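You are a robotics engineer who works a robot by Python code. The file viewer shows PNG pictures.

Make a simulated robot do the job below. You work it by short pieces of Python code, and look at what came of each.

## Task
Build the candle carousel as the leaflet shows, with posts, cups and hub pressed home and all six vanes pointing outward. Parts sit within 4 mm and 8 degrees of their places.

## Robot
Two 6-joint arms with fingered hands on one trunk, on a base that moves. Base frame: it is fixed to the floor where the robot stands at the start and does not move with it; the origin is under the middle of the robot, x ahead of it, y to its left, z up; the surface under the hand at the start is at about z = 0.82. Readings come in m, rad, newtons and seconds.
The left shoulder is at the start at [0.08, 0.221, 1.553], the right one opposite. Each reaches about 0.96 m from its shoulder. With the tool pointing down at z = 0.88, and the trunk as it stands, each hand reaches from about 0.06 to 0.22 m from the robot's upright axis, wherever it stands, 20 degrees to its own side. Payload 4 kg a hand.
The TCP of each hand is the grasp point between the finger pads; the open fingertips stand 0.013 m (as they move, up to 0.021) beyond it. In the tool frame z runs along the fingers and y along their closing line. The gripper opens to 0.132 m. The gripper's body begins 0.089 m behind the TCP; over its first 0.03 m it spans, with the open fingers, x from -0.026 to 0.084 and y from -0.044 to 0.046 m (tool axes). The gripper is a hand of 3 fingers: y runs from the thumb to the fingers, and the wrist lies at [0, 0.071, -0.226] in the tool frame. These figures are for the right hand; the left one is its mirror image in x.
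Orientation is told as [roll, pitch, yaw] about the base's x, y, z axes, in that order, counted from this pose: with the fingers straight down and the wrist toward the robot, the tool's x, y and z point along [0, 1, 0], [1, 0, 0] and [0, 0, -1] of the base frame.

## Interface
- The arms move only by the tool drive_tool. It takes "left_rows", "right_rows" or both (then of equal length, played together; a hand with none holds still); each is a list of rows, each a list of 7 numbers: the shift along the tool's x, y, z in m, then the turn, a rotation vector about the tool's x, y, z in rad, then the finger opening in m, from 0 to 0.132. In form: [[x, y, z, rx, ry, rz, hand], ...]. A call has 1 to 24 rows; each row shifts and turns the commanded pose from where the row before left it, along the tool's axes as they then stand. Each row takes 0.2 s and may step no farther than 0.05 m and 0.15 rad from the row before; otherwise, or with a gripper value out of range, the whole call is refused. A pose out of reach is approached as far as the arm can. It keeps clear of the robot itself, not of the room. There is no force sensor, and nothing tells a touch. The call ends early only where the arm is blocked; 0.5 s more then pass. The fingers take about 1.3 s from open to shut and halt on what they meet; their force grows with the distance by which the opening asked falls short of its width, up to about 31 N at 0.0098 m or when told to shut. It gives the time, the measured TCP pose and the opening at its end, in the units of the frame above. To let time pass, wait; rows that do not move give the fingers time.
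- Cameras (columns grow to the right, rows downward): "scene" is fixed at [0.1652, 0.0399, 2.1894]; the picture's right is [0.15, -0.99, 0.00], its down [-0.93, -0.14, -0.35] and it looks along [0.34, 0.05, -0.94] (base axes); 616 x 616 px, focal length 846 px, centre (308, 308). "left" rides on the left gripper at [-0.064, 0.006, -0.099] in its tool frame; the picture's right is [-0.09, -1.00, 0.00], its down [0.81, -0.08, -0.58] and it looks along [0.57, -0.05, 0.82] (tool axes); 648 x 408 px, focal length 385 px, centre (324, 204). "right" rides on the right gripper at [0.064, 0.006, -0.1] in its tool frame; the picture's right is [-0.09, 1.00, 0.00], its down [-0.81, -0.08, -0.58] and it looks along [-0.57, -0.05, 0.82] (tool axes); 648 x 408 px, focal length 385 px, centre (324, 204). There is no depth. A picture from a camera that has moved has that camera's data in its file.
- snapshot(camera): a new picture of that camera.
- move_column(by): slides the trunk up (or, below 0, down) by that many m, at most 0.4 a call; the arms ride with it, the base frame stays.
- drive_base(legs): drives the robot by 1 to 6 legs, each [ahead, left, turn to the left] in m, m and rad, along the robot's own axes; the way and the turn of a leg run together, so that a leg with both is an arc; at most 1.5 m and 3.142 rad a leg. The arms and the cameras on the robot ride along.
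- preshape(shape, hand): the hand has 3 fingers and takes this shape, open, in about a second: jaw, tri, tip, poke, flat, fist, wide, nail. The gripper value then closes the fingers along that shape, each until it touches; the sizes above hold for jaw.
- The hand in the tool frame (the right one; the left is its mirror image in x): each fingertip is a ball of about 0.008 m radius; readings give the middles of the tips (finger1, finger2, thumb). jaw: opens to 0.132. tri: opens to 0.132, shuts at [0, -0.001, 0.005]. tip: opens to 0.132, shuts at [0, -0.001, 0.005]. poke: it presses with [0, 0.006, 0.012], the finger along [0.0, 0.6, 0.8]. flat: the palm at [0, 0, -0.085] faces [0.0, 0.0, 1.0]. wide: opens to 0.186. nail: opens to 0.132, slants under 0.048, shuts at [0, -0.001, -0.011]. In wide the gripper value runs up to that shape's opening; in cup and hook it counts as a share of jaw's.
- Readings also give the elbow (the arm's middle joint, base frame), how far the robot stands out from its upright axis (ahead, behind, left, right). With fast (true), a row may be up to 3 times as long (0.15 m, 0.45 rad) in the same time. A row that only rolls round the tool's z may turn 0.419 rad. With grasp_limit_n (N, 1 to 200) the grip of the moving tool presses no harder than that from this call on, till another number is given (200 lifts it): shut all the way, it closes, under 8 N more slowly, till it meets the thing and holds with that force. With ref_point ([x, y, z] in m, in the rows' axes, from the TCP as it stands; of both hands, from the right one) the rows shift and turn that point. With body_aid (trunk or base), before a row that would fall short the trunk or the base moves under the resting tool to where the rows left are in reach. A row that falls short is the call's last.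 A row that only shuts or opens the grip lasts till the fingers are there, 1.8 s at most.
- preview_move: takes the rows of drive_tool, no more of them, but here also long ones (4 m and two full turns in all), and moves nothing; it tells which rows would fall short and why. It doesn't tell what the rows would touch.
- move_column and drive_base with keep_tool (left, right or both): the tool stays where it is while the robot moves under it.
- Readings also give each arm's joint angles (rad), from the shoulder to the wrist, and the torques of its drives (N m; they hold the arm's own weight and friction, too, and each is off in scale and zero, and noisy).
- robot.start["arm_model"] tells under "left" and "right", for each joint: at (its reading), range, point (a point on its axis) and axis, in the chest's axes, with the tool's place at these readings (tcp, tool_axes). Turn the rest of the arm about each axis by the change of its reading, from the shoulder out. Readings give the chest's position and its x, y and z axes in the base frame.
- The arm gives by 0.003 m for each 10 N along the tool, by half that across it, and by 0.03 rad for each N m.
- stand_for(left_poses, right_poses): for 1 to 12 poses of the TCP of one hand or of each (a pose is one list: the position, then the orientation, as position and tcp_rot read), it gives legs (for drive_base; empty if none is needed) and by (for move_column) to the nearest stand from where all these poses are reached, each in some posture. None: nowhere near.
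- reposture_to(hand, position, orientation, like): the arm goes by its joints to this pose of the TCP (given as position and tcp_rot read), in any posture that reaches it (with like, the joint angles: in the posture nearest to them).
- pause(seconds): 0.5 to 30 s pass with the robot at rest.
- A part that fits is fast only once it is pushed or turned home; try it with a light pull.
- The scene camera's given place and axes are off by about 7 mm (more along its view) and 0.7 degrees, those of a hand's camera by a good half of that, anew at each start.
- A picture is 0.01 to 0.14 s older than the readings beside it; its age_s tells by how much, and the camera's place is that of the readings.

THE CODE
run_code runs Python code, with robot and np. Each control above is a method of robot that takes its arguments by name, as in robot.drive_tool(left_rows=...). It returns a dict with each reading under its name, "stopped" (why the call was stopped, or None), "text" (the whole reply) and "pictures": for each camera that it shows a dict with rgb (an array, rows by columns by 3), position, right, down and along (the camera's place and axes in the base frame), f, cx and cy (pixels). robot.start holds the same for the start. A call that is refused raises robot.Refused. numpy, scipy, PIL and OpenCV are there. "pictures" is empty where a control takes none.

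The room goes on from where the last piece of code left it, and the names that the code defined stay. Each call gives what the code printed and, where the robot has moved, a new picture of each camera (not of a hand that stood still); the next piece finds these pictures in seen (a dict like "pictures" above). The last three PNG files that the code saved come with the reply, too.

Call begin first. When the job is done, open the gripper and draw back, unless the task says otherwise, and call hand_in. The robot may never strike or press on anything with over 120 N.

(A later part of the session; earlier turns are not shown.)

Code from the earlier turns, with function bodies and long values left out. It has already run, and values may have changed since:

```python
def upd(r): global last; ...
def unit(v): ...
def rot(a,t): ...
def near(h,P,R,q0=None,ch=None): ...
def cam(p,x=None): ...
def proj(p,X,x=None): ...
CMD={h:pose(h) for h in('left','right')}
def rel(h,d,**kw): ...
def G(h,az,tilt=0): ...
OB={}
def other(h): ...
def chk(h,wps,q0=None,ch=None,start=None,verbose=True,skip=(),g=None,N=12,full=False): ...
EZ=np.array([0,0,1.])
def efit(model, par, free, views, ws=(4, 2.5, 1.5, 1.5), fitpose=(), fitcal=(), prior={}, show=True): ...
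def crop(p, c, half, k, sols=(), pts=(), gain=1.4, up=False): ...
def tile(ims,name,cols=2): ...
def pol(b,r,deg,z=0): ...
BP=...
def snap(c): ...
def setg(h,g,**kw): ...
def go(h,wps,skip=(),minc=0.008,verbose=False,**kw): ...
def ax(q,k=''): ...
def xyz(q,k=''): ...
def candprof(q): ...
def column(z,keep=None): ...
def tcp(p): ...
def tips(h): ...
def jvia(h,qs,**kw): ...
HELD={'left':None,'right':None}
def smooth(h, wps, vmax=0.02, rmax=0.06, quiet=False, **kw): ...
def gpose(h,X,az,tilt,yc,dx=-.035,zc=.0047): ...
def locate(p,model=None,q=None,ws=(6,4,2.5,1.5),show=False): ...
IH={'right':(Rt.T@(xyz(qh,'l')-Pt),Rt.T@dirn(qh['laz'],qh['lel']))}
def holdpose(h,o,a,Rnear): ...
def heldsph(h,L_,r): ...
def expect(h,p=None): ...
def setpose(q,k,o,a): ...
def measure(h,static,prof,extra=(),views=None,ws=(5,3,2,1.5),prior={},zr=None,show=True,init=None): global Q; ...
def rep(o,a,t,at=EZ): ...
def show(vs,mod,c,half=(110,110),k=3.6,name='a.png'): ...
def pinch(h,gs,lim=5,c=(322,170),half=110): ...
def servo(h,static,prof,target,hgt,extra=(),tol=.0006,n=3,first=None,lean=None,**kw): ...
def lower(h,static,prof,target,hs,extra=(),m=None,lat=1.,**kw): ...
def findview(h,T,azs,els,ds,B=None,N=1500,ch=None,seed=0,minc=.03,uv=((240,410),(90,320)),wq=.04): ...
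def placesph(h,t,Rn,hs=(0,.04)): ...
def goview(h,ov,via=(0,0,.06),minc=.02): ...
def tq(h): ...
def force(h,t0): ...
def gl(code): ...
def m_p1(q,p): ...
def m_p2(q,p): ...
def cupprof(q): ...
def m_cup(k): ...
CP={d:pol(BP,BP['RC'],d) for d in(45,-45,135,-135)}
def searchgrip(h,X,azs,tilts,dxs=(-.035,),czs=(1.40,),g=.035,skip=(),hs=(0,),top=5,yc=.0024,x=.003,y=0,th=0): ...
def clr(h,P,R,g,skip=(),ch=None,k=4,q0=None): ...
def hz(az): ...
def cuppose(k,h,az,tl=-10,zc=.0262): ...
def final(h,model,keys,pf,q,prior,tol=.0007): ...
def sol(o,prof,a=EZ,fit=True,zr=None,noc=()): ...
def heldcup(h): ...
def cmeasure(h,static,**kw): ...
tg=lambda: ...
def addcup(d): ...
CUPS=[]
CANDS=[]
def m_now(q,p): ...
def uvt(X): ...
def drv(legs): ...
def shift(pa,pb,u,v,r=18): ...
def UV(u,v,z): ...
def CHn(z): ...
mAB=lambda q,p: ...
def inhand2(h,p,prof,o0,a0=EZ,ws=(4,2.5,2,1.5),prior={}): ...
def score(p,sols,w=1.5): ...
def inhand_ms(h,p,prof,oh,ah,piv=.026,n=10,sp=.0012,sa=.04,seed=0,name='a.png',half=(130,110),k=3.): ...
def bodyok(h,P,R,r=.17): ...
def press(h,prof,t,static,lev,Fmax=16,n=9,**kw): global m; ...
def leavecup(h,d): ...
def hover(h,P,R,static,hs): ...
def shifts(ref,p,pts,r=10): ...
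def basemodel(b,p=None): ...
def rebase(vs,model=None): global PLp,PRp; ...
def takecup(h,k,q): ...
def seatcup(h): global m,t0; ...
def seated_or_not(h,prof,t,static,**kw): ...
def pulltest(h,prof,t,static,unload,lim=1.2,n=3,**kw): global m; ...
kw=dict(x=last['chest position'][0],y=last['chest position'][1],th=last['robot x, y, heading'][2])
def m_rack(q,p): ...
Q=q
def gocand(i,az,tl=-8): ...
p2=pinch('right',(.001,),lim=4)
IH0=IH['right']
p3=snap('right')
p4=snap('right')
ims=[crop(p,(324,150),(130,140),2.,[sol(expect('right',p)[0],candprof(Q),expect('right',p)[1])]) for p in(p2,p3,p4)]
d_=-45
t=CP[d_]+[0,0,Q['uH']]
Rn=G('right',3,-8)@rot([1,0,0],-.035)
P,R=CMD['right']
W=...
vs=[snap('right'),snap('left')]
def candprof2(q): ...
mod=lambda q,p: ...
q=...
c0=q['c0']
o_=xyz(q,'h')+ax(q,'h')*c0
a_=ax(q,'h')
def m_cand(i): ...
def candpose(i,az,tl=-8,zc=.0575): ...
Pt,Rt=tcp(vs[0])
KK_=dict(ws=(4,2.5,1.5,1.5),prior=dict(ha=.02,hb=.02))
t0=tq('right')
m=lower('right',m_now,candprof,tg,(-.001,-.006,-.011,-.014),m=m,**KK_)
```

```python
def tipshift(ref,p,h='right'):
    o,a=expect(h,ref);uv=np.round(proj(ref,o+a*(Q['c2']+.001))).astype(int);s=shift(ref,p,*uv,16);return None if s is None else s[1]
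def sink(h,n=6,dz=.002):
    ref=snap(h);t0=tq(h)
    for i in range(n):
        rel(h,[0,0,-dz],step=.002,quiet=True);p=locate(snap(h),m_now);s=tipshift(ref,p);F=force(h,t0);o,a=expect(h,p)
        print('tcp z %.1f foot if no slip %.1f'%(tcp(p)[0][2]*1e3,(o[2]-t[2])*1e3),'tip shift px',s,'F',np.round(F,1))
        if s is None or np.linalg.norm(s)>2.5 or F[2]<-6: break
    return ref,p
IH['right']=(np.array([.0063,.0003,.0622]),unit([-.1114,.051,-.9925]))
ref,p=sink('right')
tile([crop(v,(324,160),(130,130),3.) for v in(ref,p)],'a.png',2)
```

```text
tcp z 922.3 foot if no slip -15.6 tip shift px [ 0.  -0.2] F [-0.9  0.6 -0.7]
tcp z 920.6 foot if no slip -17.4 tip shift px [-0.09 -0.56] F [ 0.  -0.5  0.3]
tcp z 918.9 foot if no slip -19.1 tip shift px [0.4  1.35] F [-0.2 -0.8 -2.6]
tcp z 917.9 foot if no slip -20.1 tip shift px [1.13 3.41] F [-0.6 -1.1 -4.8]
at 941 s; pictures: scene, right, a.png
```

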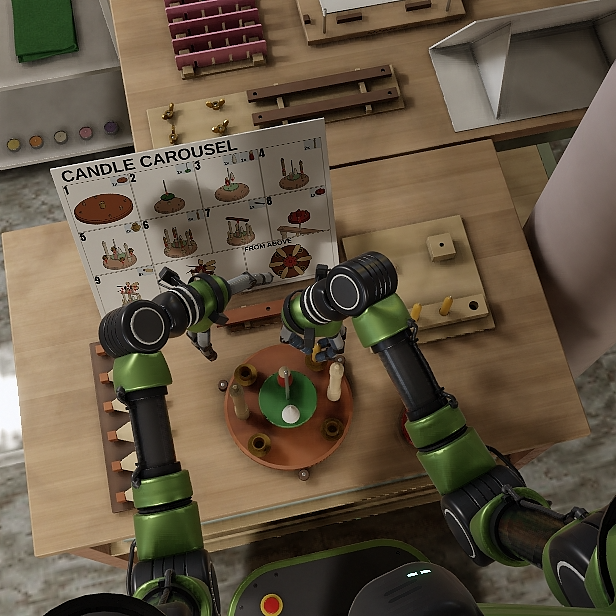

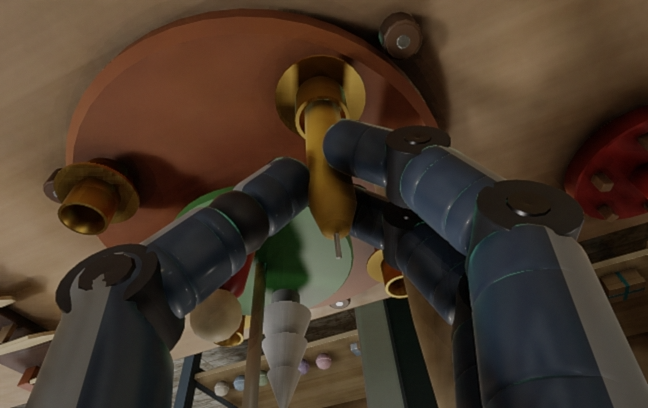

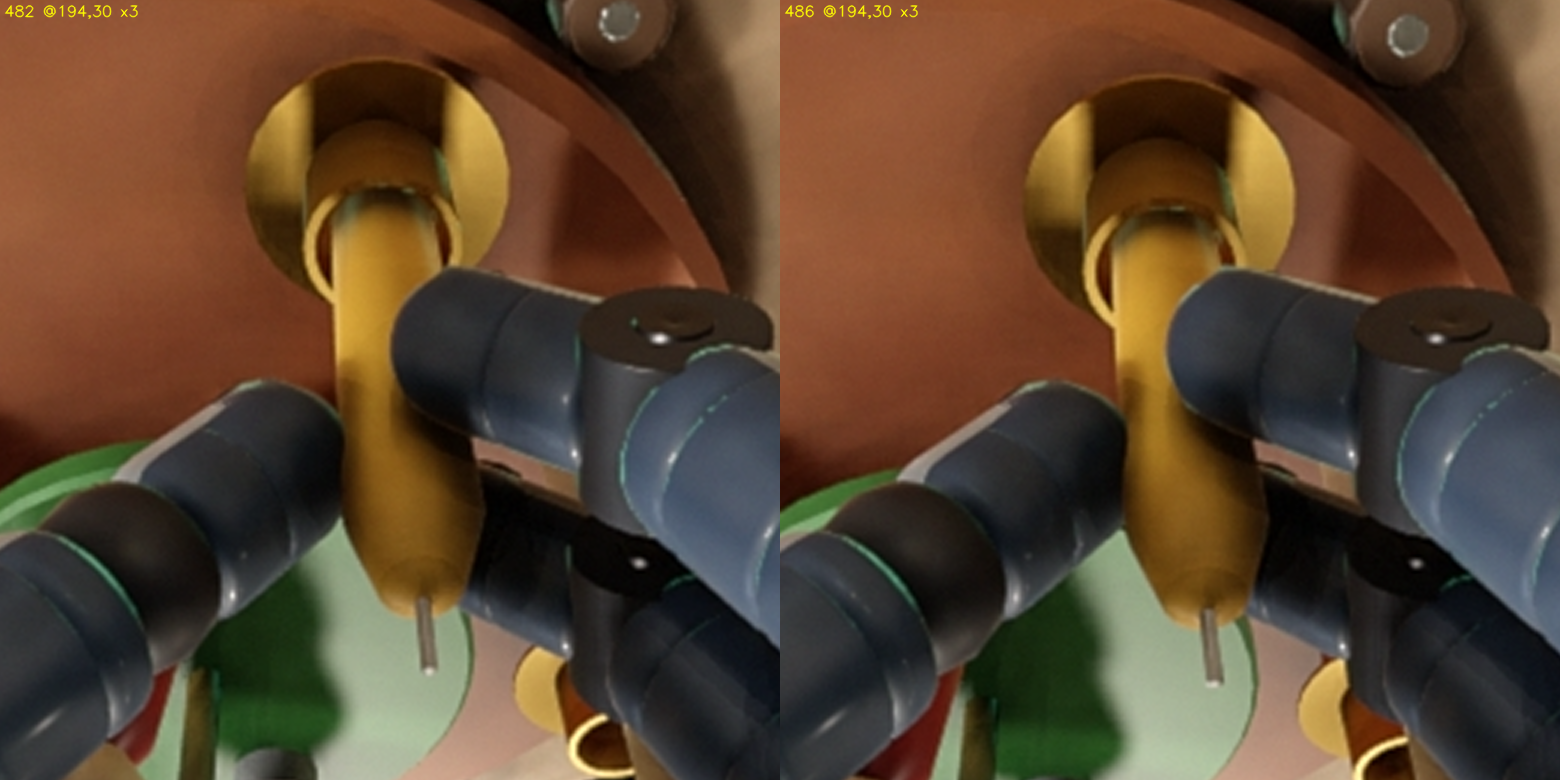

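```python
Q['kseat']=.0137;KP={}
def m_now(q,p): return m_p2(q,p)+[sol(CP[d]+[0,0,.0001],cupprof(q)) for d in CUPS]+[sol(CP[d]+KP[d][0],candprof(q),KP[d][1],zr=(.02,.1)) for d in CANDS]
def leavecand(h,d):
    rel(h,[0,0,.0015],step=.002,quiet=True)
    setg(h,.024,grasp_limit_n=10);upd(robot.pause(seconds=.5));HELD[h]=None
    c=CP[d];OB['cand%d'%d]=(c[0],c[1],.008,.86,.946)
    out=unit(np.r_[CP[d][:2]-pol(BP,0,0)[:2],0]);P,R=CMD[h]
    go(h,[(P+[0,0,.04],R),(P+out*.015+[0,0,.06],R)],minc=-.004,step=.008,verbose=True)
    vs=[snap(h),snap(other(h))]
    for p in vs: locate(p,m_now)
    q=dict(Q);setpose(q,'h',CP[d]+[0,0,Q['kseat']],EZ);mod=lambda q,p:m_now(q,p)+[sol(xyz(q,'h'),candprof(q),ax(q,'h'),zr=(.02,.1))]
    q=efit(mod,q,['hx','hy','hz','ha','hb'],vs,fitpose=vs,ws=(7,4,2.5,1.5,1.5),prior=dict(hx=.001,hy=.001,hz=.002,ha=.05,hb=.05));rep(xyz(q,'h'),ax(q,'h'),CP[d])
    tile([crop(p,CP[d]+[0,0,.055],(100,100),3.8,mod(q,p),up=cam(p)[1][2,1]>0) for p in vs],'a.png',2);KP[d]=(xyz(q,'h')-CP[d],ax(q,'h'));CANDS.append(d)
leavecand('right',-45)
```

```text
wp [0.5707 0.0929 0.9575] q [-0.29  0.2   1.76  0.58 -1.63  2.35] margin 0.38 min 0.38 jump 0.02 clear (0.003, 'cand-45')
wp [0.5844 0.0868 0.9775] q [-0.26  0.24  1.77  0.59 -1.68  2.35] margin 0.33 min 0.33 jump 0.02 clear (0.007, 'cand-45')
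right t 944.9 P [0.5855 0.0864 0.9759] err mm [ 1.1 -0.4 -1.6] mrad [-1. -4. -0.] open 0.0231 q [-0.26  0.23  1.79  0.59 -1.68  2.36] cz 1.4491
n [1029, 979] med [0.37, 0.45]
hx=571.08(0.24) hy=89.37(0.17) hz=857.84(0.17) ha=-1.83(3.62) hb=-1.92(2.50)
height 14.5 lateral [ 0.47 -0.07  0.  ] tilt mrad [-2. -2.]
at 945 s; pictures: scene, right, a.png
```

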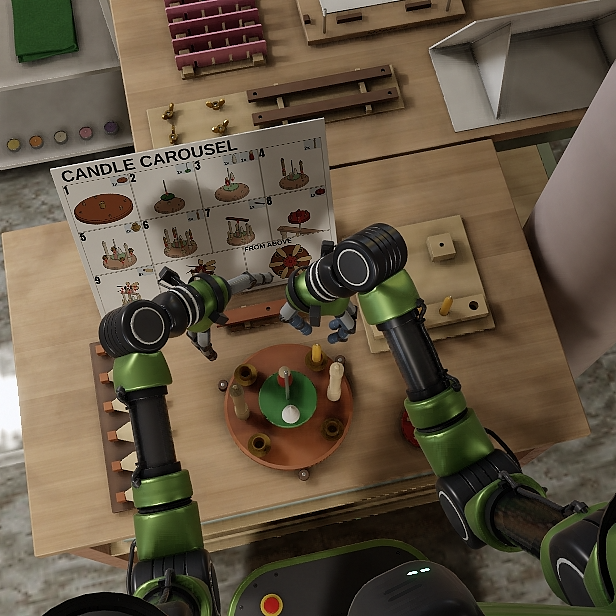

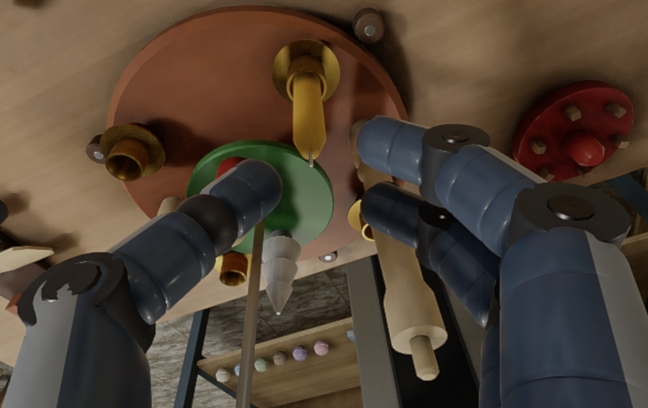

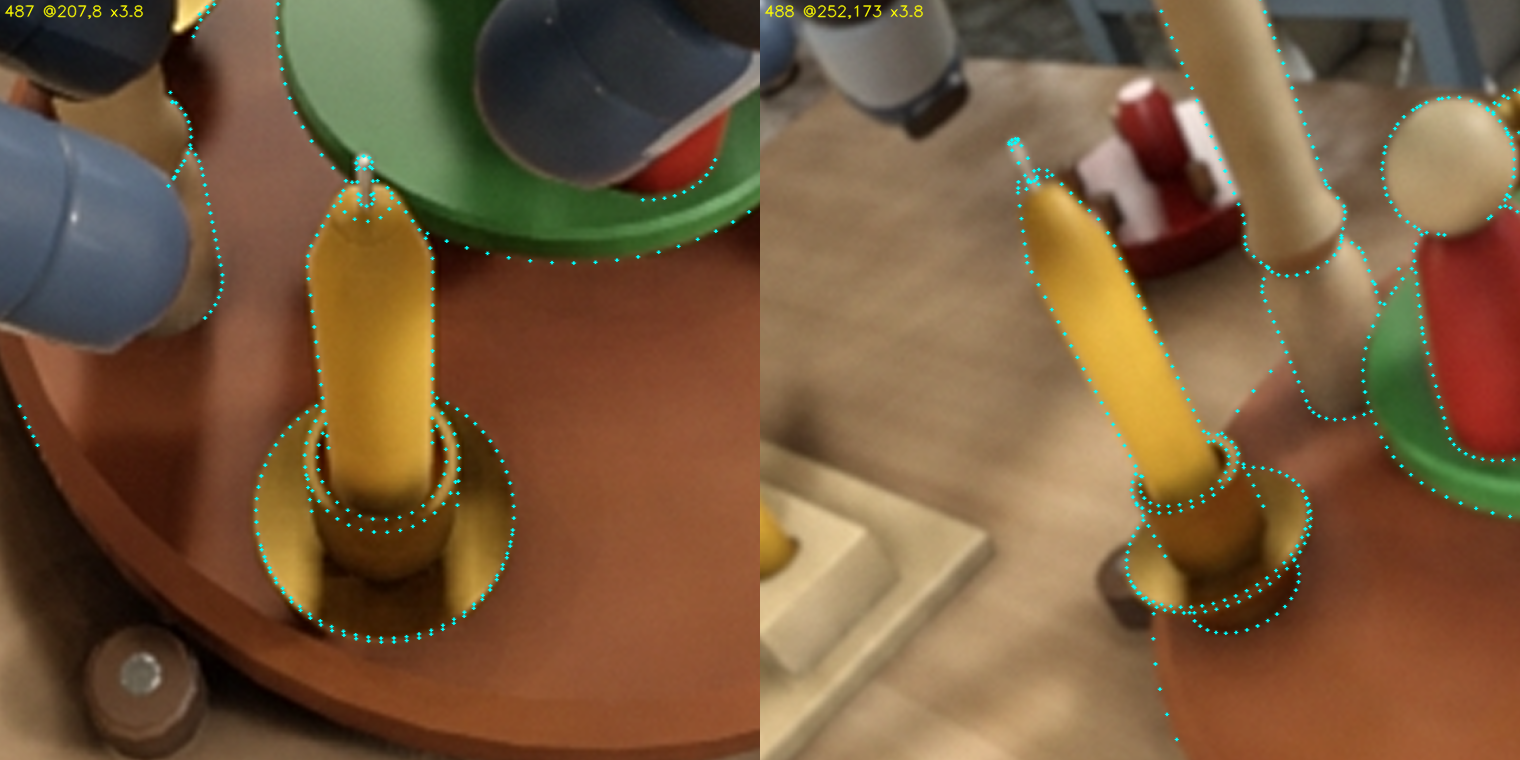

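```python
Q['kseat']=.0144
go('right',[(CMD['right'][0]+[.01,-.02,.03],CMD['right'][1])],minc=.008)
column(1.52,'both')
IHK=(np.array([.0063,.0003,.0622]),unit([-.1114,.051,-.9925]))
def takecand(i,q):
    pinch('right',(.017,.0115,.008,.0045,.001),lim=4)
    smooth('right',[(CMD['right'][0]+[0,0,.010],CMD['right'][1])],vmax=.003,quiet=True)
    smooth('right',[(CMD['right'][0]+[0,0,.022],CMD['right'][1])],vmax=.004,quiet=True);tips('right')
    qq,mod=inhand_ms('right',snap('right'),candprof,*IHK,piv=.0575,sp=.0007,sa=.03,n=8,half=(130,130));OB.pop('candle%d'%i);heldsph('right',.088,.007);return qq
q,p=gocand(2,-55);print(score(p,m_cand(2)(q,p)))
```

```text
right t 945.6 P [0.5956 0.068  1.0077] err mm [1.2 1.2 0.2] mrad [ 0. -4. -1.] open 0.0231 q [-0.22  0.25  1.85  0.61 -1.78  2.37] cz 1.4491
left t 947.2 P [0.5981 0.2235 0.9462] err mm [-3.6 -1.2 -3.2] mrad [ 1. -1.  1.] open 0.1315 q [-0.01  0.12  1.52  0.99 -1.15  2.01] cz 1.5161
right t 947.2 P [0.5966 0.0675 1.0078] err mm [2.2 0.7 0.3] mrad [ 2. -4. -2.] open 0.0231 q [-0.22  0.2   1.72  0.6  -1.62  2.26] cz 1.5161
n [79] med [0.41]
k2x=693.58(0.08) k2y=-111.90(0.11)
off [-2.9876 -0.4307 -0.8705]
n [98] med [0.5]
k2x=692.79(0.08) k2y=-111.67(0.12)
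off [-2.6322 -0.6269 -0.4181]
n [103] med [0.58]
k2x=693.08(0.08) k2y=-112.33(0.12)
off [-1.6838  0.0728  0.8632]
n [116] med [0.43]
k2x=693.30(0.07) k2y=-111.95(0.10)
to go [-1.2918  0.3251 -1.5947]
0.5247843234404708
at 956 s; pictures: scene, right, a.png
```

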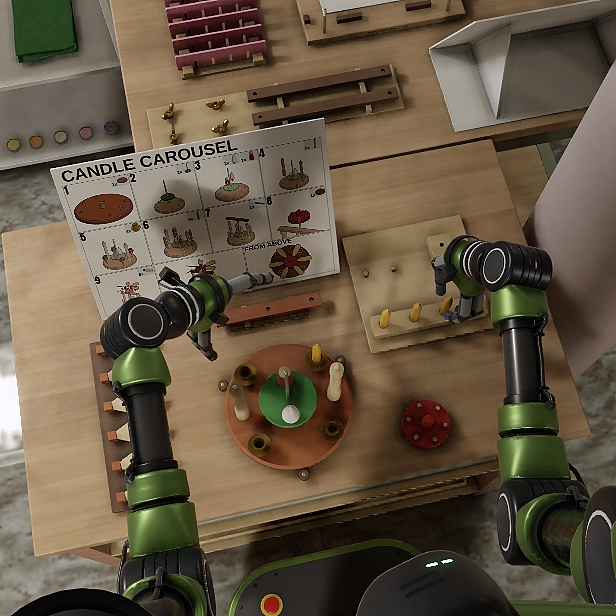

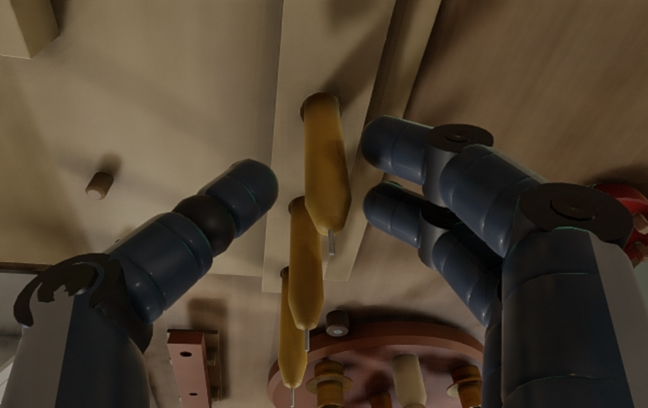

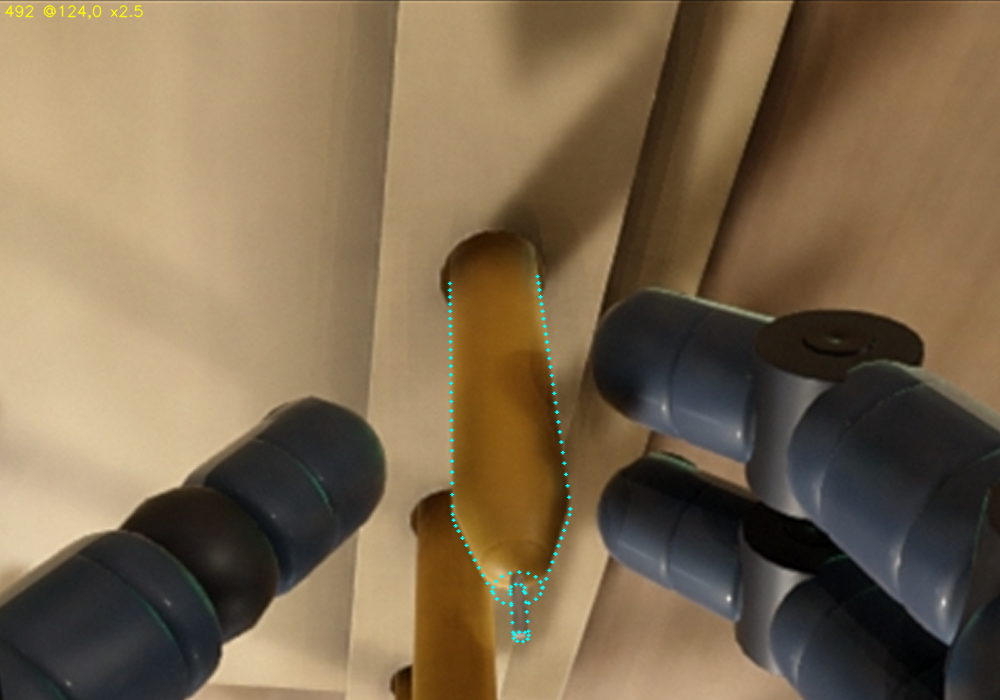

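```python
rel('right',[-.0013,.0003,-.0012],step=.002,quiet=True)
qq=takecand(2,q);assert qq['hz']>.85
P,R=CMD['right'];go('right',[(P+[0,0,.09],R)],minc=.003,step=.015)
d_=45;t=CP[d_]+[0,0,Q['uH']];Rn=G('right',48,-8)@rot([1,0,0],-.035)
P,R=CMD['left'];go('left',[(P+[-.01,.04,.05],R)],minc=.02)
ov=findview('left',t+[0,0,.005],(-90,-25),(10,35),(.18,.28),B=placesph('right',t,Rn,(-.018,.03)),N=3000,minc=.028,uv=((230,420),(50,280)),wq=.03)
goview('left',ov,minc=.028)
W=[holdpose('right',x,EZ,G('right',az,-8)) for x,az in[(UV(.63,-.26,.945),-10),(UV(.635,-.15,.93),20),(UV(.615,-.06,.92),42),(UV(.595,-.0,.91),48)]]+[holdpose('right',t+hz(50)*.008+[0,0,.025],EZ,Rn)]
print(chk('right',W,full=True))
```

```text
right open 0.0173 tips [[11.9, 17.0, 5.4], [-12.3, 16.0, 4.7], [-0.3, -17.2, 4.5]]
right open 0.0102 tips [[11.9, 14.2, 5.6], [-12.0, 13.7, 6.5], [0.3, -15.6, 3.8]]
right open 0.0089 tips [[12.0, 11.1, 3.9], [-12.0, 11.5, 3.9], [-0.5, -11.9, 4.2]]
right open 0.0071 tips [[11.4, 9.6, 5.2], [-13.1, 9.5, 4.8], [0.8, -11.4, 3.4]]
right open 0.0072 tips [[11.4, 9.6, 5.2], [-12.0, 10.8, 5.0], [0.8, -11.4, 3.4]]
right open 0.0072 tips [[11.4, 9.6, 5.2], [-12.0, 10.8, 5.0], [0.8, -11.4, 3.4]]
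scores [0.56 0.55 0.55 0.54 0.49 0.45 0.22 0.21] in hand [ 5.7207 -1.541  62.1318] [-0.1107  0.0831 -0.9904]
right t 968.4 P [ 0.6923 -0.1088  1.0147] err mm [0.5 2.7 1.5] mrad [-1.  2. -0.] open 0.0072 q [ 0.22  0.12  1.84  0.39 -1.4   2.77] cz 1.5174
left t 969.3 P [0.5884 0.2617 0.9958] err mm [-3.3 -3.  -3.6] mrad [ 1. -2.  1.] open 0.1315 q [ 0.08  0.13  1.64  0.98 -1.31  2.08] cz 1.5174
0.1 [0.465  0.2579 0.9153] [ 0.38 -0.11  1.53  1.18 -1.14  2.57] (0.038, 'other') (-59, 14, 0.2, 396, 134)
0.1 [0.4706 0.2912 0.927 ] [ 0.34  0.02  1.53  0.95 -1.31  2.62] (0.044, 'vane4') (-71, 21, 0.23, 397, 165)
0.1 [0.532  0.2745 0.9097] [ 0.28  0.11  1.28  1.22 -1.18  2.33] (0.032, 'vane3') (-87, 17, 0.2, 288, 170)
view (-59, 14, 0.2, 396, 134) (0.42804977224378415, (0.041, 'postL'), np.float64(0.03609348650884581))
left t 972.3 P [0.4627 0.2567 0.9123] err mm [-2.3 -1.2 -3. ] mrad [-1. -5.  3.] open 0.1315 q [ 0.39 -0.13  1.53  1.19 -1.14  2.56] cz 1.5175
wp [ 0.6832 -0.0136  1.0073] q [ 0.01  0.29  1.59  0.57 -1.61  2.25] margin 0.4 min 0.28 jump 0.05 clear (0.03, 'candle1')
wp [0.6465 0.0914 0.9923] q [-0.21  0.4   1.37  0.63 -1.69  1.95] margin 0.32 min 0.28 jump 0.05 clear (0.029, 'candle0')
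wp [0.5941 0.1679 0.9823] q [-0.4   0.48  1.22  0.63 -1.75  1.74] margin 0.26 min 0.26 jump 0.05 clear (0.047, 'cand-45')
wp [0.5536 0.2166 0.9723] q [-0.51  0.53  1.11  0.62 -1.69  1.72] margin 0.31 min 0.26 jump 0.05 clear (0.038, 'cup45')
wp [0.5314 0.2098 0.9629] q [-0.54  0.47  1.19  0.62 -1.69  1.74] margin 0.32 min 0.26 jump 0.05 clear (0.025, 'cup45')
(0.2614385845390541, (0.025, 'cup45'), np.float64(0.050321836457741576))
at 972 s; pictures: scene, right, left, a.png
```

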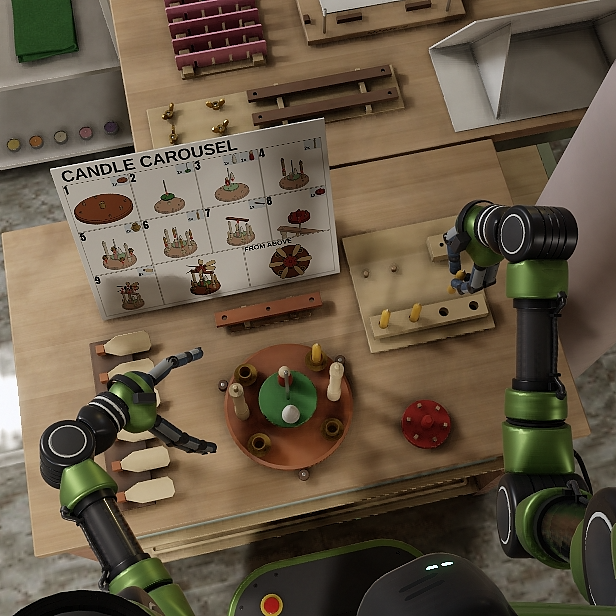

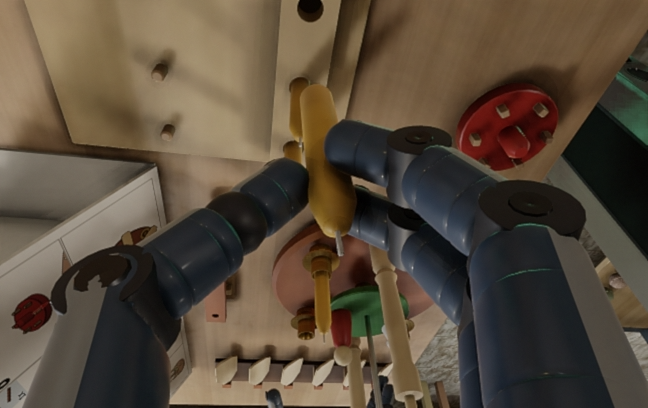

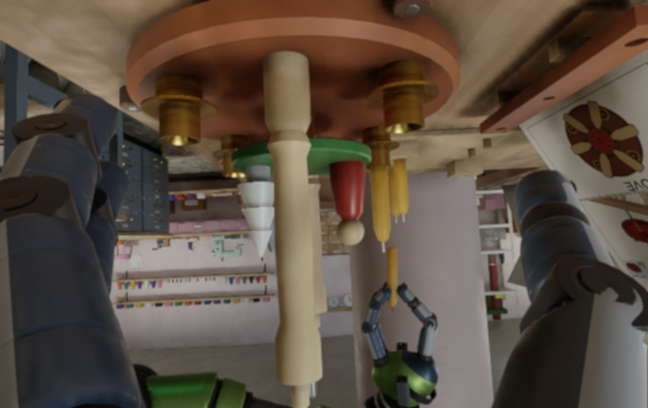

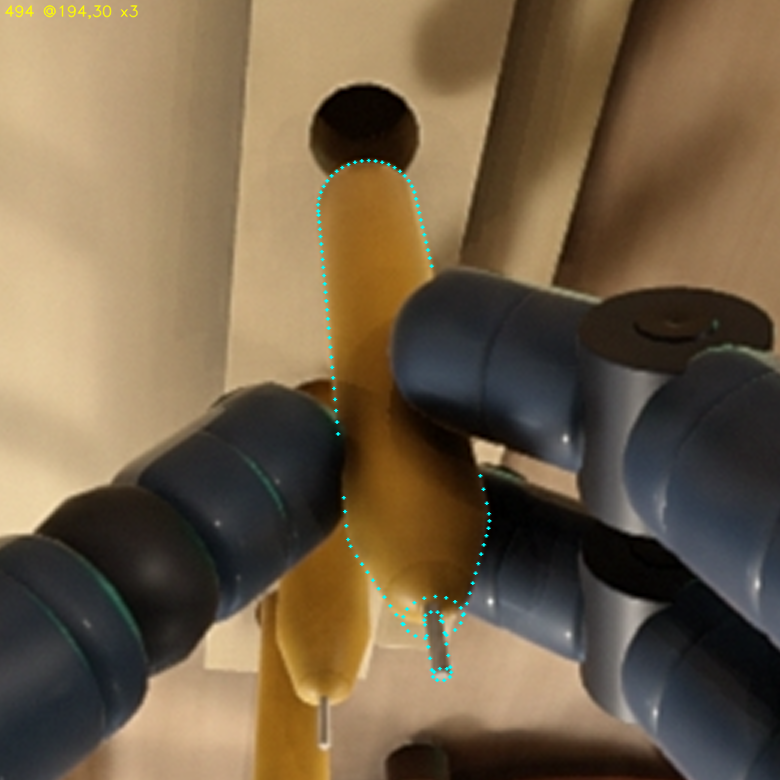

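```python
Q['c2']=.0800
go('right',W,minc=.02,step=.018,rstep=.07)
def putcand(h='right'):
    global m,t0
    m=measure(h,m_now,candprof,**KK_)
    m=servo(h,m_now,candprof,tg,.004,tol=.0006,first=m,**KK_);ih=IH[h]
    show(m[2],m[3],t+[0,0,.02],half=(100,100),k=3.8,name='b.png')
    assert np.linalg.norm((m[0]-t)[:2])<.0012 and min(score(p,[sol(m[0],candprof(Q),m[1])]) for p in m[2])>.3
    t0=tq(h);m=lower(h,m_now,candprof,tg,(-.002,-.008,-.014),m=m,**KK_);print(force(h,t0))
    assert m[0][2]-t[2]<-.011
    IH[h]=ih;return sink(h)
ref,p=putcand()
```

```text
right t 980.4 P [0.5353 0.2107 0.9638] err mm [3.9 0.9 0.9] mrad [-1. -0. -7.] open 0.0072 q [-0.54  0.46  1.21  0.63 -1.7   1.75] cz 1.5176
n [908, 1520] med [0.36, 0.44]
hx=534.78(0.07) hy=207.60(0.08) hz=901.28(0.15) ha=9.70(1.53) hb=4.59(1.73)
height 25.7 lateral [6.64 7.21 0.  ] tilt mrad [10.  5.]
height 5.3 lateral [-0.32 -0.76  0.  ] tilt mrad [17. 16.]
height 4.2 lateral [0.51 0.65 0.  ] tilt mrad [-3. -2.]
height 4.5 lateral [-0.39 -0.21  0.  ] tilt mrad [-2. -0.]
height -1.9 lateral [-0.52  0.1   0.  ] tilt mrad [-10.  -8.]
   in hand [ 6.0472 -1.5096 60.7713] [-0.0967  0.0841 -0.9918] rotor [ -0.2  -4.8 197.7]
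height -8.0 lateral [-0.21  0.06  0.  ] tilt mrad [-3. -2.]
   in hand [ 5.5971 -1.6175 60.8399] [-0.0888  0.086  -0.9923] rotor [ -0.2  -4.8 197.7]
height -14.2 lateral [-0.24  0.11  0.  ] tilt mrad [-1. -0.]
   in hand [ 5.5683 -1.5826 60.7407] [-0.0865  0.0856 -0.9926] rotor [ -0.2  -4.8 197.7]
[-1.3017  0.3416 -1.1059]
tcp z 920.5 foot if no slip -16.0 tip shift px [ 0.05 -0.18] F [ 1.9 -0.1  0.1]
tcp z 918.9 foot if no slip -17.6 tip shift px [0.14 0.22] F [ 2.1  1.7 -2.6]
tcp z 918.1 foot if no slip -18.5 tip shift px [0.9  2.14] F [ 1.4  0.5 -2.7]
tcp z 915.7 foot if no slip -20.8 tip shift px [2.64 8.5 ] F [ 2.3 -0.  -4.1]
at 989 s; pictures: scene, right, b.png
```

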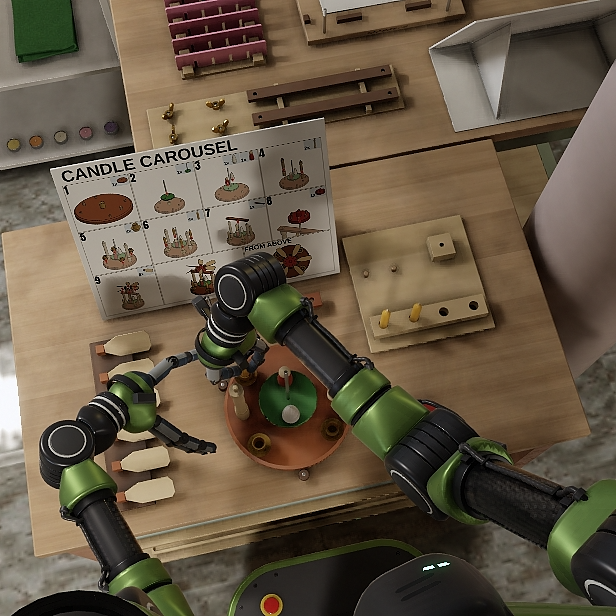

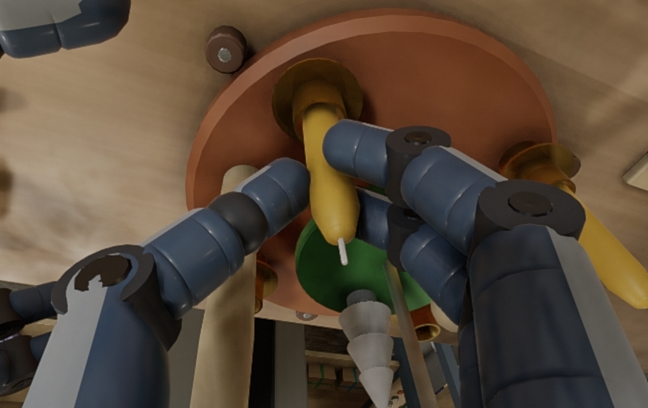

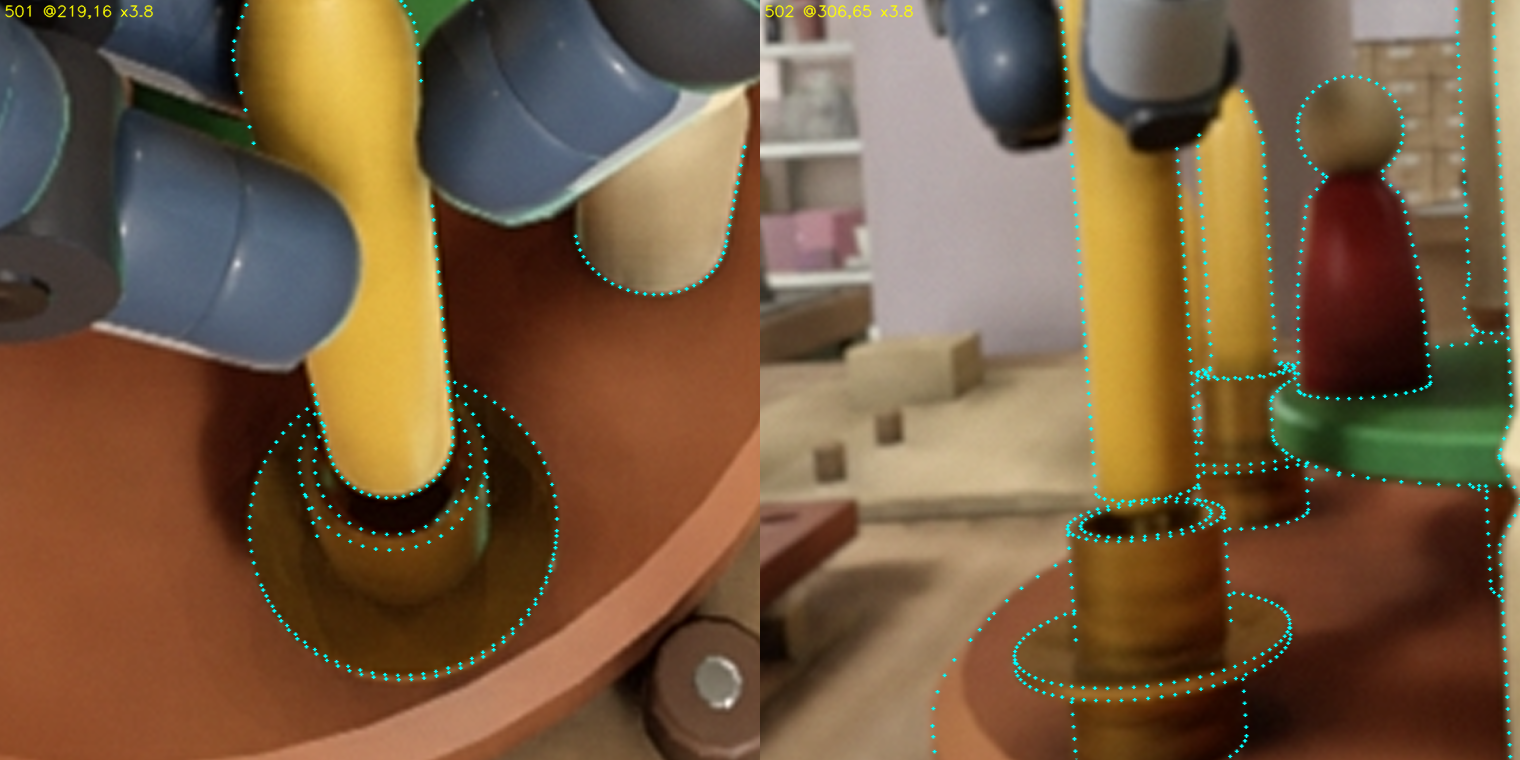

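```python
leavecand('right',45)
W=[(UV(.60,-.0,1.0),G('right',45,-8)),(UV(.625,-.08,1.01),G('right',35,-8)),(UV(.635,-.17,1.015),G('right',15,-8)),(UV(.65,-.33,1.015),G('right',-20,-8))]
go('right',W,verbose=True,minc=.006,step=.025,rstep=.09)
o=searchgrip('right',CP[135]+[0,0,.0144+.0575],list(range(-180,-60,5))+list(range(150,180,5)),(-12,-8,0,8),dxs=(-.15,-.035,.1),czs=(1.52,1.58),skip=('base','peg'),hs=(0,.03),top=0,g=.024,yc=.0015,**kw)
o=[a for a in o if a[5][4]<0];o.sort(key=lambda a:-min(a[7][0],.022)*10-min(a[6],.2)*.2)
for a in o[:14]: print(a)
```

```text
wp [0.5239 0.202  0.9546] q [-0.54  0.42  1.24  0.62 -1.68  1.73] margin 0.33 min 0.33 jump 0.02 clear (0.002, 'cand45')
wp [0.53   0.2157 0.9746] q [-0.54  0.46  1.23  0.62 -1.7   1.76] margin 0.31 min 0.31 jump 0.02 clear (0.004, 'cand45')
right t 993.3 P [0.5311 0.2153 0.9749] err mm [ 1.1 -0.4  0.3] mrad [ 0. -1. -4.] open 0.0239 q [-0.55  0.45  1.26  0.62 -1.7   1.77] cz 1.5186
n [884, 1503] med [0.35, 0.41]
hx=528.19(0.14) hy=200.21(0.20) hz=858.10(0.16) ha=0.36(2.16) hb=-1.50(3.04)
height 14.7 lateral [ 0.06 -0.17  0.  ] tilt mrad [ 0. -2.]
wp [0.5601 0.215  1.    ] q [-0.46  0.54  1.15  0.72 -1.74  1.78] margin 0.26 min 0.26 jump 0.03 clear (0.02, 'cand45')
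wp [0.6122 0.1493 1.01  ] q [-0.31  0.48  1.28  0.73 -1.78  1.83] margin 0.22 min 0.22 jump 0.03 clear (0.046, 'cand45')
wp [0.6537 0.0689 1.015 ] q [-0.12  0.38  1.45  0.72 -1.73  2.01] margin 0.28 min 0.22 jump 0.03 clear (0.067, 'cand-45')
wp [ 0.7251 -0.0751  1.015 ] q [ 0.2   0.31  1.55  0.66 -1.58  2.24] margin 0.43 min 0.22 jump 0.03 clear (0.085, 'candle0')
right t 998.1 P [ 0.727  -0.0757  1.0178] err mm [ 1.9 -0.6  2.8] mrad [-5.  2. -2.] open 0.0239 q [ 0.2   0.31  1.58  0.65 -1.59  2.26] cz 1.5176
(0.157, 1.52, -85, -8, 0.1, array([-0.98, -0.06,  1.71, -0.74, -1.32, -1.75]), 0.62, (0.014, 'postL'))
(0.157, 1.58, -85, -8, 0.1, array([-0.98, -0.04,  1.51, -0.78, -1.19, -1.63]), 0.75, (0.014, 'postL'))
(0.171, 1.52, -95, 0, 0.1, array([-1.01,  0.07,  1.58, -0.79, -1.55, -1.7 ]), 0.39, (0.013, 'tree'))
(0.171, 1.58, -95, 0, 0.1, array([-1.01,  0.09,  1.38, -0.8 , -1.43, -1.57]), 0.52, (0.013, 'tree'))
(0.135, 1.52, -85, -12, 0.1, array([-0.97, -0.09,  1.74, -0.73, -1.26, -1.71]), np.float64(0.65), (0.013, 'tree'))
(0.135, 1.58, -85, -12, 0.1, array([-0.97, -0.07,  1.54, -0.78, -1.13, -1.58]), np.float64(0.69), (0.013, 'tree'))
(0.195, 1.52, -90, 0, -0.035, array([-0.94,  0.06,  1.61, -0.64, -1.49, -1.85]), 0.44, (0.012, 'postL'))
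(0.195, 1.58, -90, 0, -0.035, array([-0.94,  0.08,  1.42, -0.65, -1.35, -1.74]), 0.58, (0.012, 'postL'))
(0.171, 1.52, -85, -8, -0.035, array([-0.9 , -0.03,  1.71, -0.58, -1.32, -1.87]), 0.61, (0.012, 'postL'))
(0.171, 1.58, -85, -8, -0.035, array([-0.9 , -0.02,  1.52, -0.61, -1.18, -1.77]), 0.76, (0.012, 'postL'))
(0.161, 1.52, -90, 0, 0.1, array([-1.01,  0.04,  1.6 , -0.78, -1.49, -1.76]), 0.45, (0.012, 'postL'))
(0.161, 1.58, -90, 0, 0.1, array([-1.01,  0.06,  1.4 , -0.8 , -1.36, -1.63]), 0.58, (0.012, 'postL'))
(0.159, 1.52, -85, -12, -0.035, array([-0.88, -0.07,  1.74, -0.55, -1.26, -1.84]), 0.68, (0.012, 'spindle'))
(0.159, 1.58, -85, -12, -0.035, array([-0.88, -0.06,  1.55, -0.59, -1.11, -1.74]), np.float64(0.73), (0.012, 'spindle'))
at 998 s; pictures: scene, right, a.png
```

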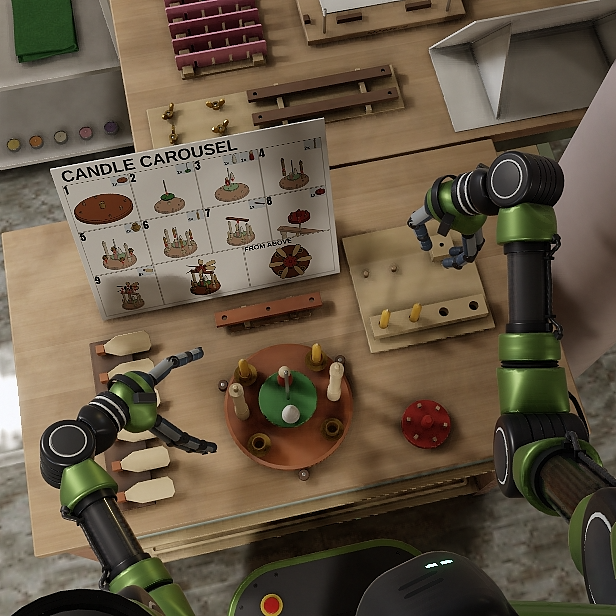

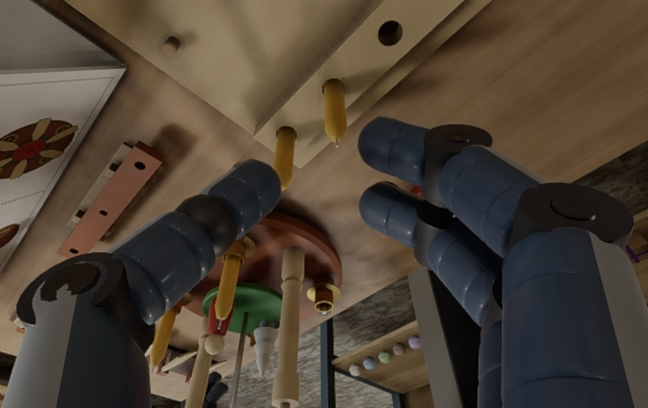

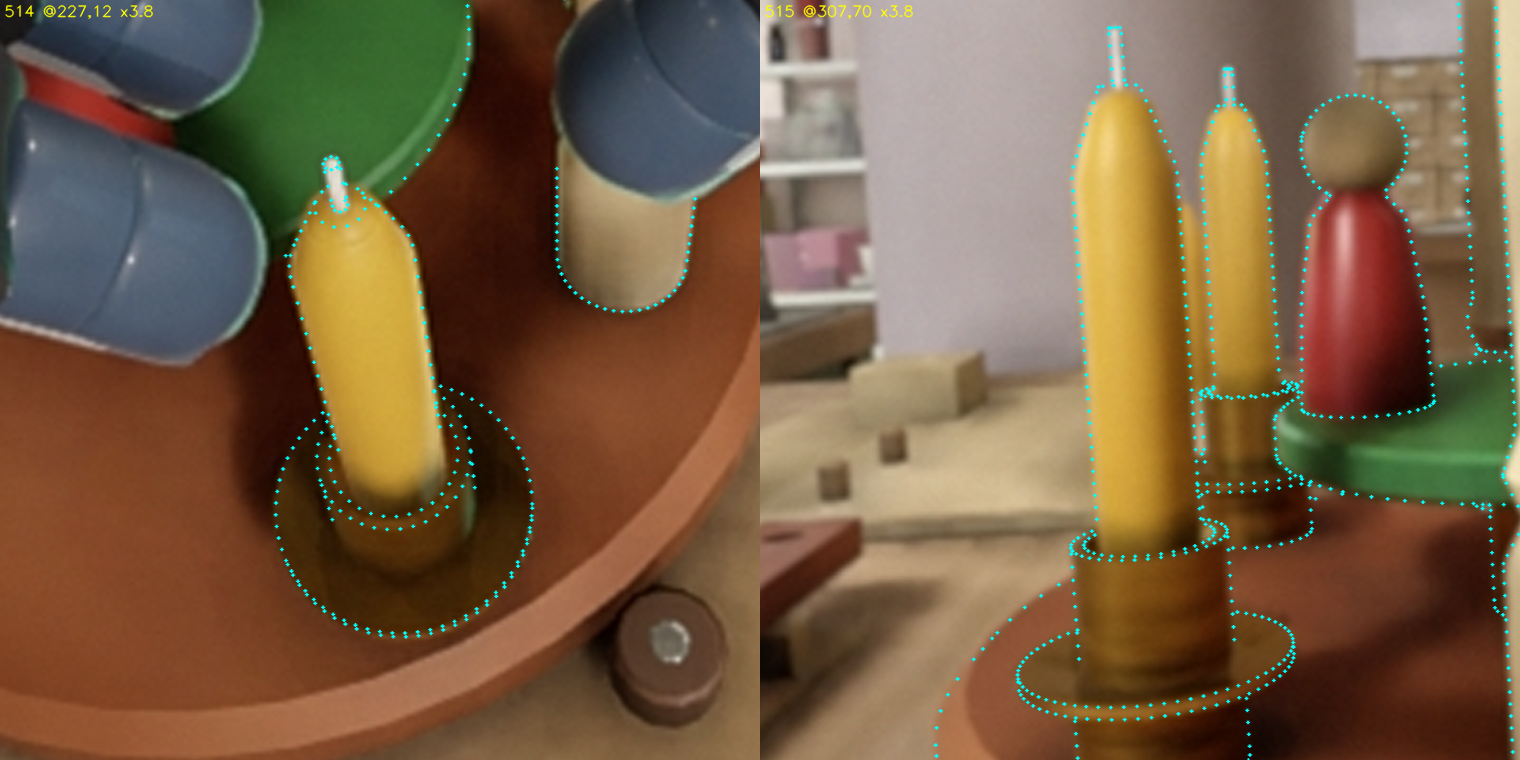

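```python
q1=near('right',UV(.62,-.33,1.0),G('right',-95,-5),np.array([0,.1,1.8,-.2,-1.4,-2.6]))[0];print(q1)
W=jvia('right',[q1]);print(chk('right',W,verbose=False,full=True,N=1))
go('right',W,minc=.035,step=.04,rstep=.14)
q,p=gocand(1,-95,-5);print(score(p,m_cand(1)(q,p)))
d=candpose(1,-95,-5)(q)[0]-tcp(p)[0]
if .0008<np.linalg.norm(d)<.004: rel('right',d,step=.002,quiet=True)
assert score(p,m_cand(1)(q,p))>.4
IHK=(np.array([.004,.0,.0622]),unit([-.07,.05,-.996]))
qq=takecand(1,q);assert qq['hz']>.85
P,R=CMD['right'];go('right',[(P+[0,0,.08],R)],minc=.003,step=.015)
d_=135;t=CP[d_]+[0,0,Q['uH']]
for az in(-95,-90,-85,-80):
    Rn=G('right',az,-5)@rot([1,0,0],-.035);print(az,[clr('right',*holdpose('right',t+[0,0,hh],EZ,Rn),.024,('base','cup135','cupf135'),k=3) for hh in(-.019,.03)])
```

```text
[ 0.0217  0.0751  1.8327 -0.2216 -1.2413 -2.6797]
(0.32227310123209785, (0.068, 'candle1'), np.float64(0.10026910757159335))
right t 1010.8 P [ 0.7005 -0.0833  1.0028] err mm [3.4 2.6 2.8] mrad [-1. -4.  2.] open 0.0239 q [ 0.02  0.07  1.85 -0.22 -1.25 -2.68] cz 1.5176
n [78] med [0.53]
k1x=674.65(0.06) k1y=-61.91(0.12)
off [-1.9963 -1.2153 -0.8119]
n [89] med [0.41]
k1x=676.38(0.04) k1y=-61.73(0.12)
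off [-3.1099 -1.0096 -2.2252]
n [109] med [0.56]
k1x=674.92(0.04) k1y=-62.22(0.12)
off [-2.0195 -1.4996  0.2675]
n [118] med [0.36]
k1x=674.25(0.03) k1y=-60.40(0.11)
to go [ 0.7968  0.8624 -2.7527]
0.6052805996631659
right open 0.0167 tips [[12.0, 17.3, 6.0], [-11.6, 15.5, 4.8], [0.3, -17.7, 4.5]]
right open 0.0102 tips [[12.1, 13.4, 6.0], [-11.8, 14.1, 7.5], [0.3, -14.8, 4.4]]
right open 0.0081 tips [[12.3, 11.6, 5.8], [-11.7, 11.8, 5.1], [0.1, -14.0, 3.7]]
right open 0.0066 tips [[12.5, 11.0, 4.7], [-11.7, 9.9, 5.4], [0.0, -10.4, 4.0]]
right open 0.0066 tips [[12.5, 11.0, 4.7], [-11.7, 9.9, 5.4], [0.0, -10.4, 4.0]]
right open 0.0066 tips [[12.5, 11.0, 4.7], [-11.7, 9.9, 5.4], [0.0, -10.4, 4.0]]
scores [0.63 0.59 0.59 0.52 0.52 0.41 0.23 0.15] in hand [ 4.9726 -1.0974 61.429 ] [-0.0977  0.0732 -0.9925]
right t 1030.2 P [ 0.6768 -0.0608  1.0035] err mm [1.5 2.6 2.4] mrad [-1. -5. -0.] open 0.0066 q [-0.05  0.06  1.88 -0.25 -1.3  -2.62] cz 1.5172
-95 [(array([-0.9 ,  0.03,  1.66, -0.59, -1.47, -1.76]), 0.54, [('tree', 7), ('spindle', 12), ('postL', 20)]), (array([-0.9 ,  0.04,  1.79, -0.59, -1.58, -1.84]), 0.42, [('spindle', 12), ('postL', 20), ('tree', 26)])]
-90 [(array([-0.89,  0.02,  1.67, -0.57, -1.42, -1.84]), 0.59, [('tree', 12), ('spindle', 12), ('postL', 17)]), (array([-0.89,  0.03,  1.8 , -0.56, -1.54, -1.91]), 0.47, [('spindle', 15), ('postL', 17), ('postLpin', 24)])]
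-85 [(array([-0.88,  0.01,  1.68, -0.54, -1.37, -1.92]), 0.64, [('postL', 12), ('spindle', 13), ('tree', 17)]), (array([-0.88,  0.02,  1.81, -0.53, -1.49, -1.99]), 0.52, [('postL', 12), ('postLpin', 19), ('spindle', 19)])]
-80 [(array([-0.87,  0.  ,  1.69, -0.51, -1.32, -2.01]), 0.69, [('postL', 7), ('spindle', 13), ('postLpin', 17)]), (array([-0.87,  0.01,  1.82, -0.5 , -1.44, -2.08]), 0.56, [('postL', 7), ('postLpin', 14), ('spindle', 23)])]
at 1030 s; pictures: scene, right, a.png
```

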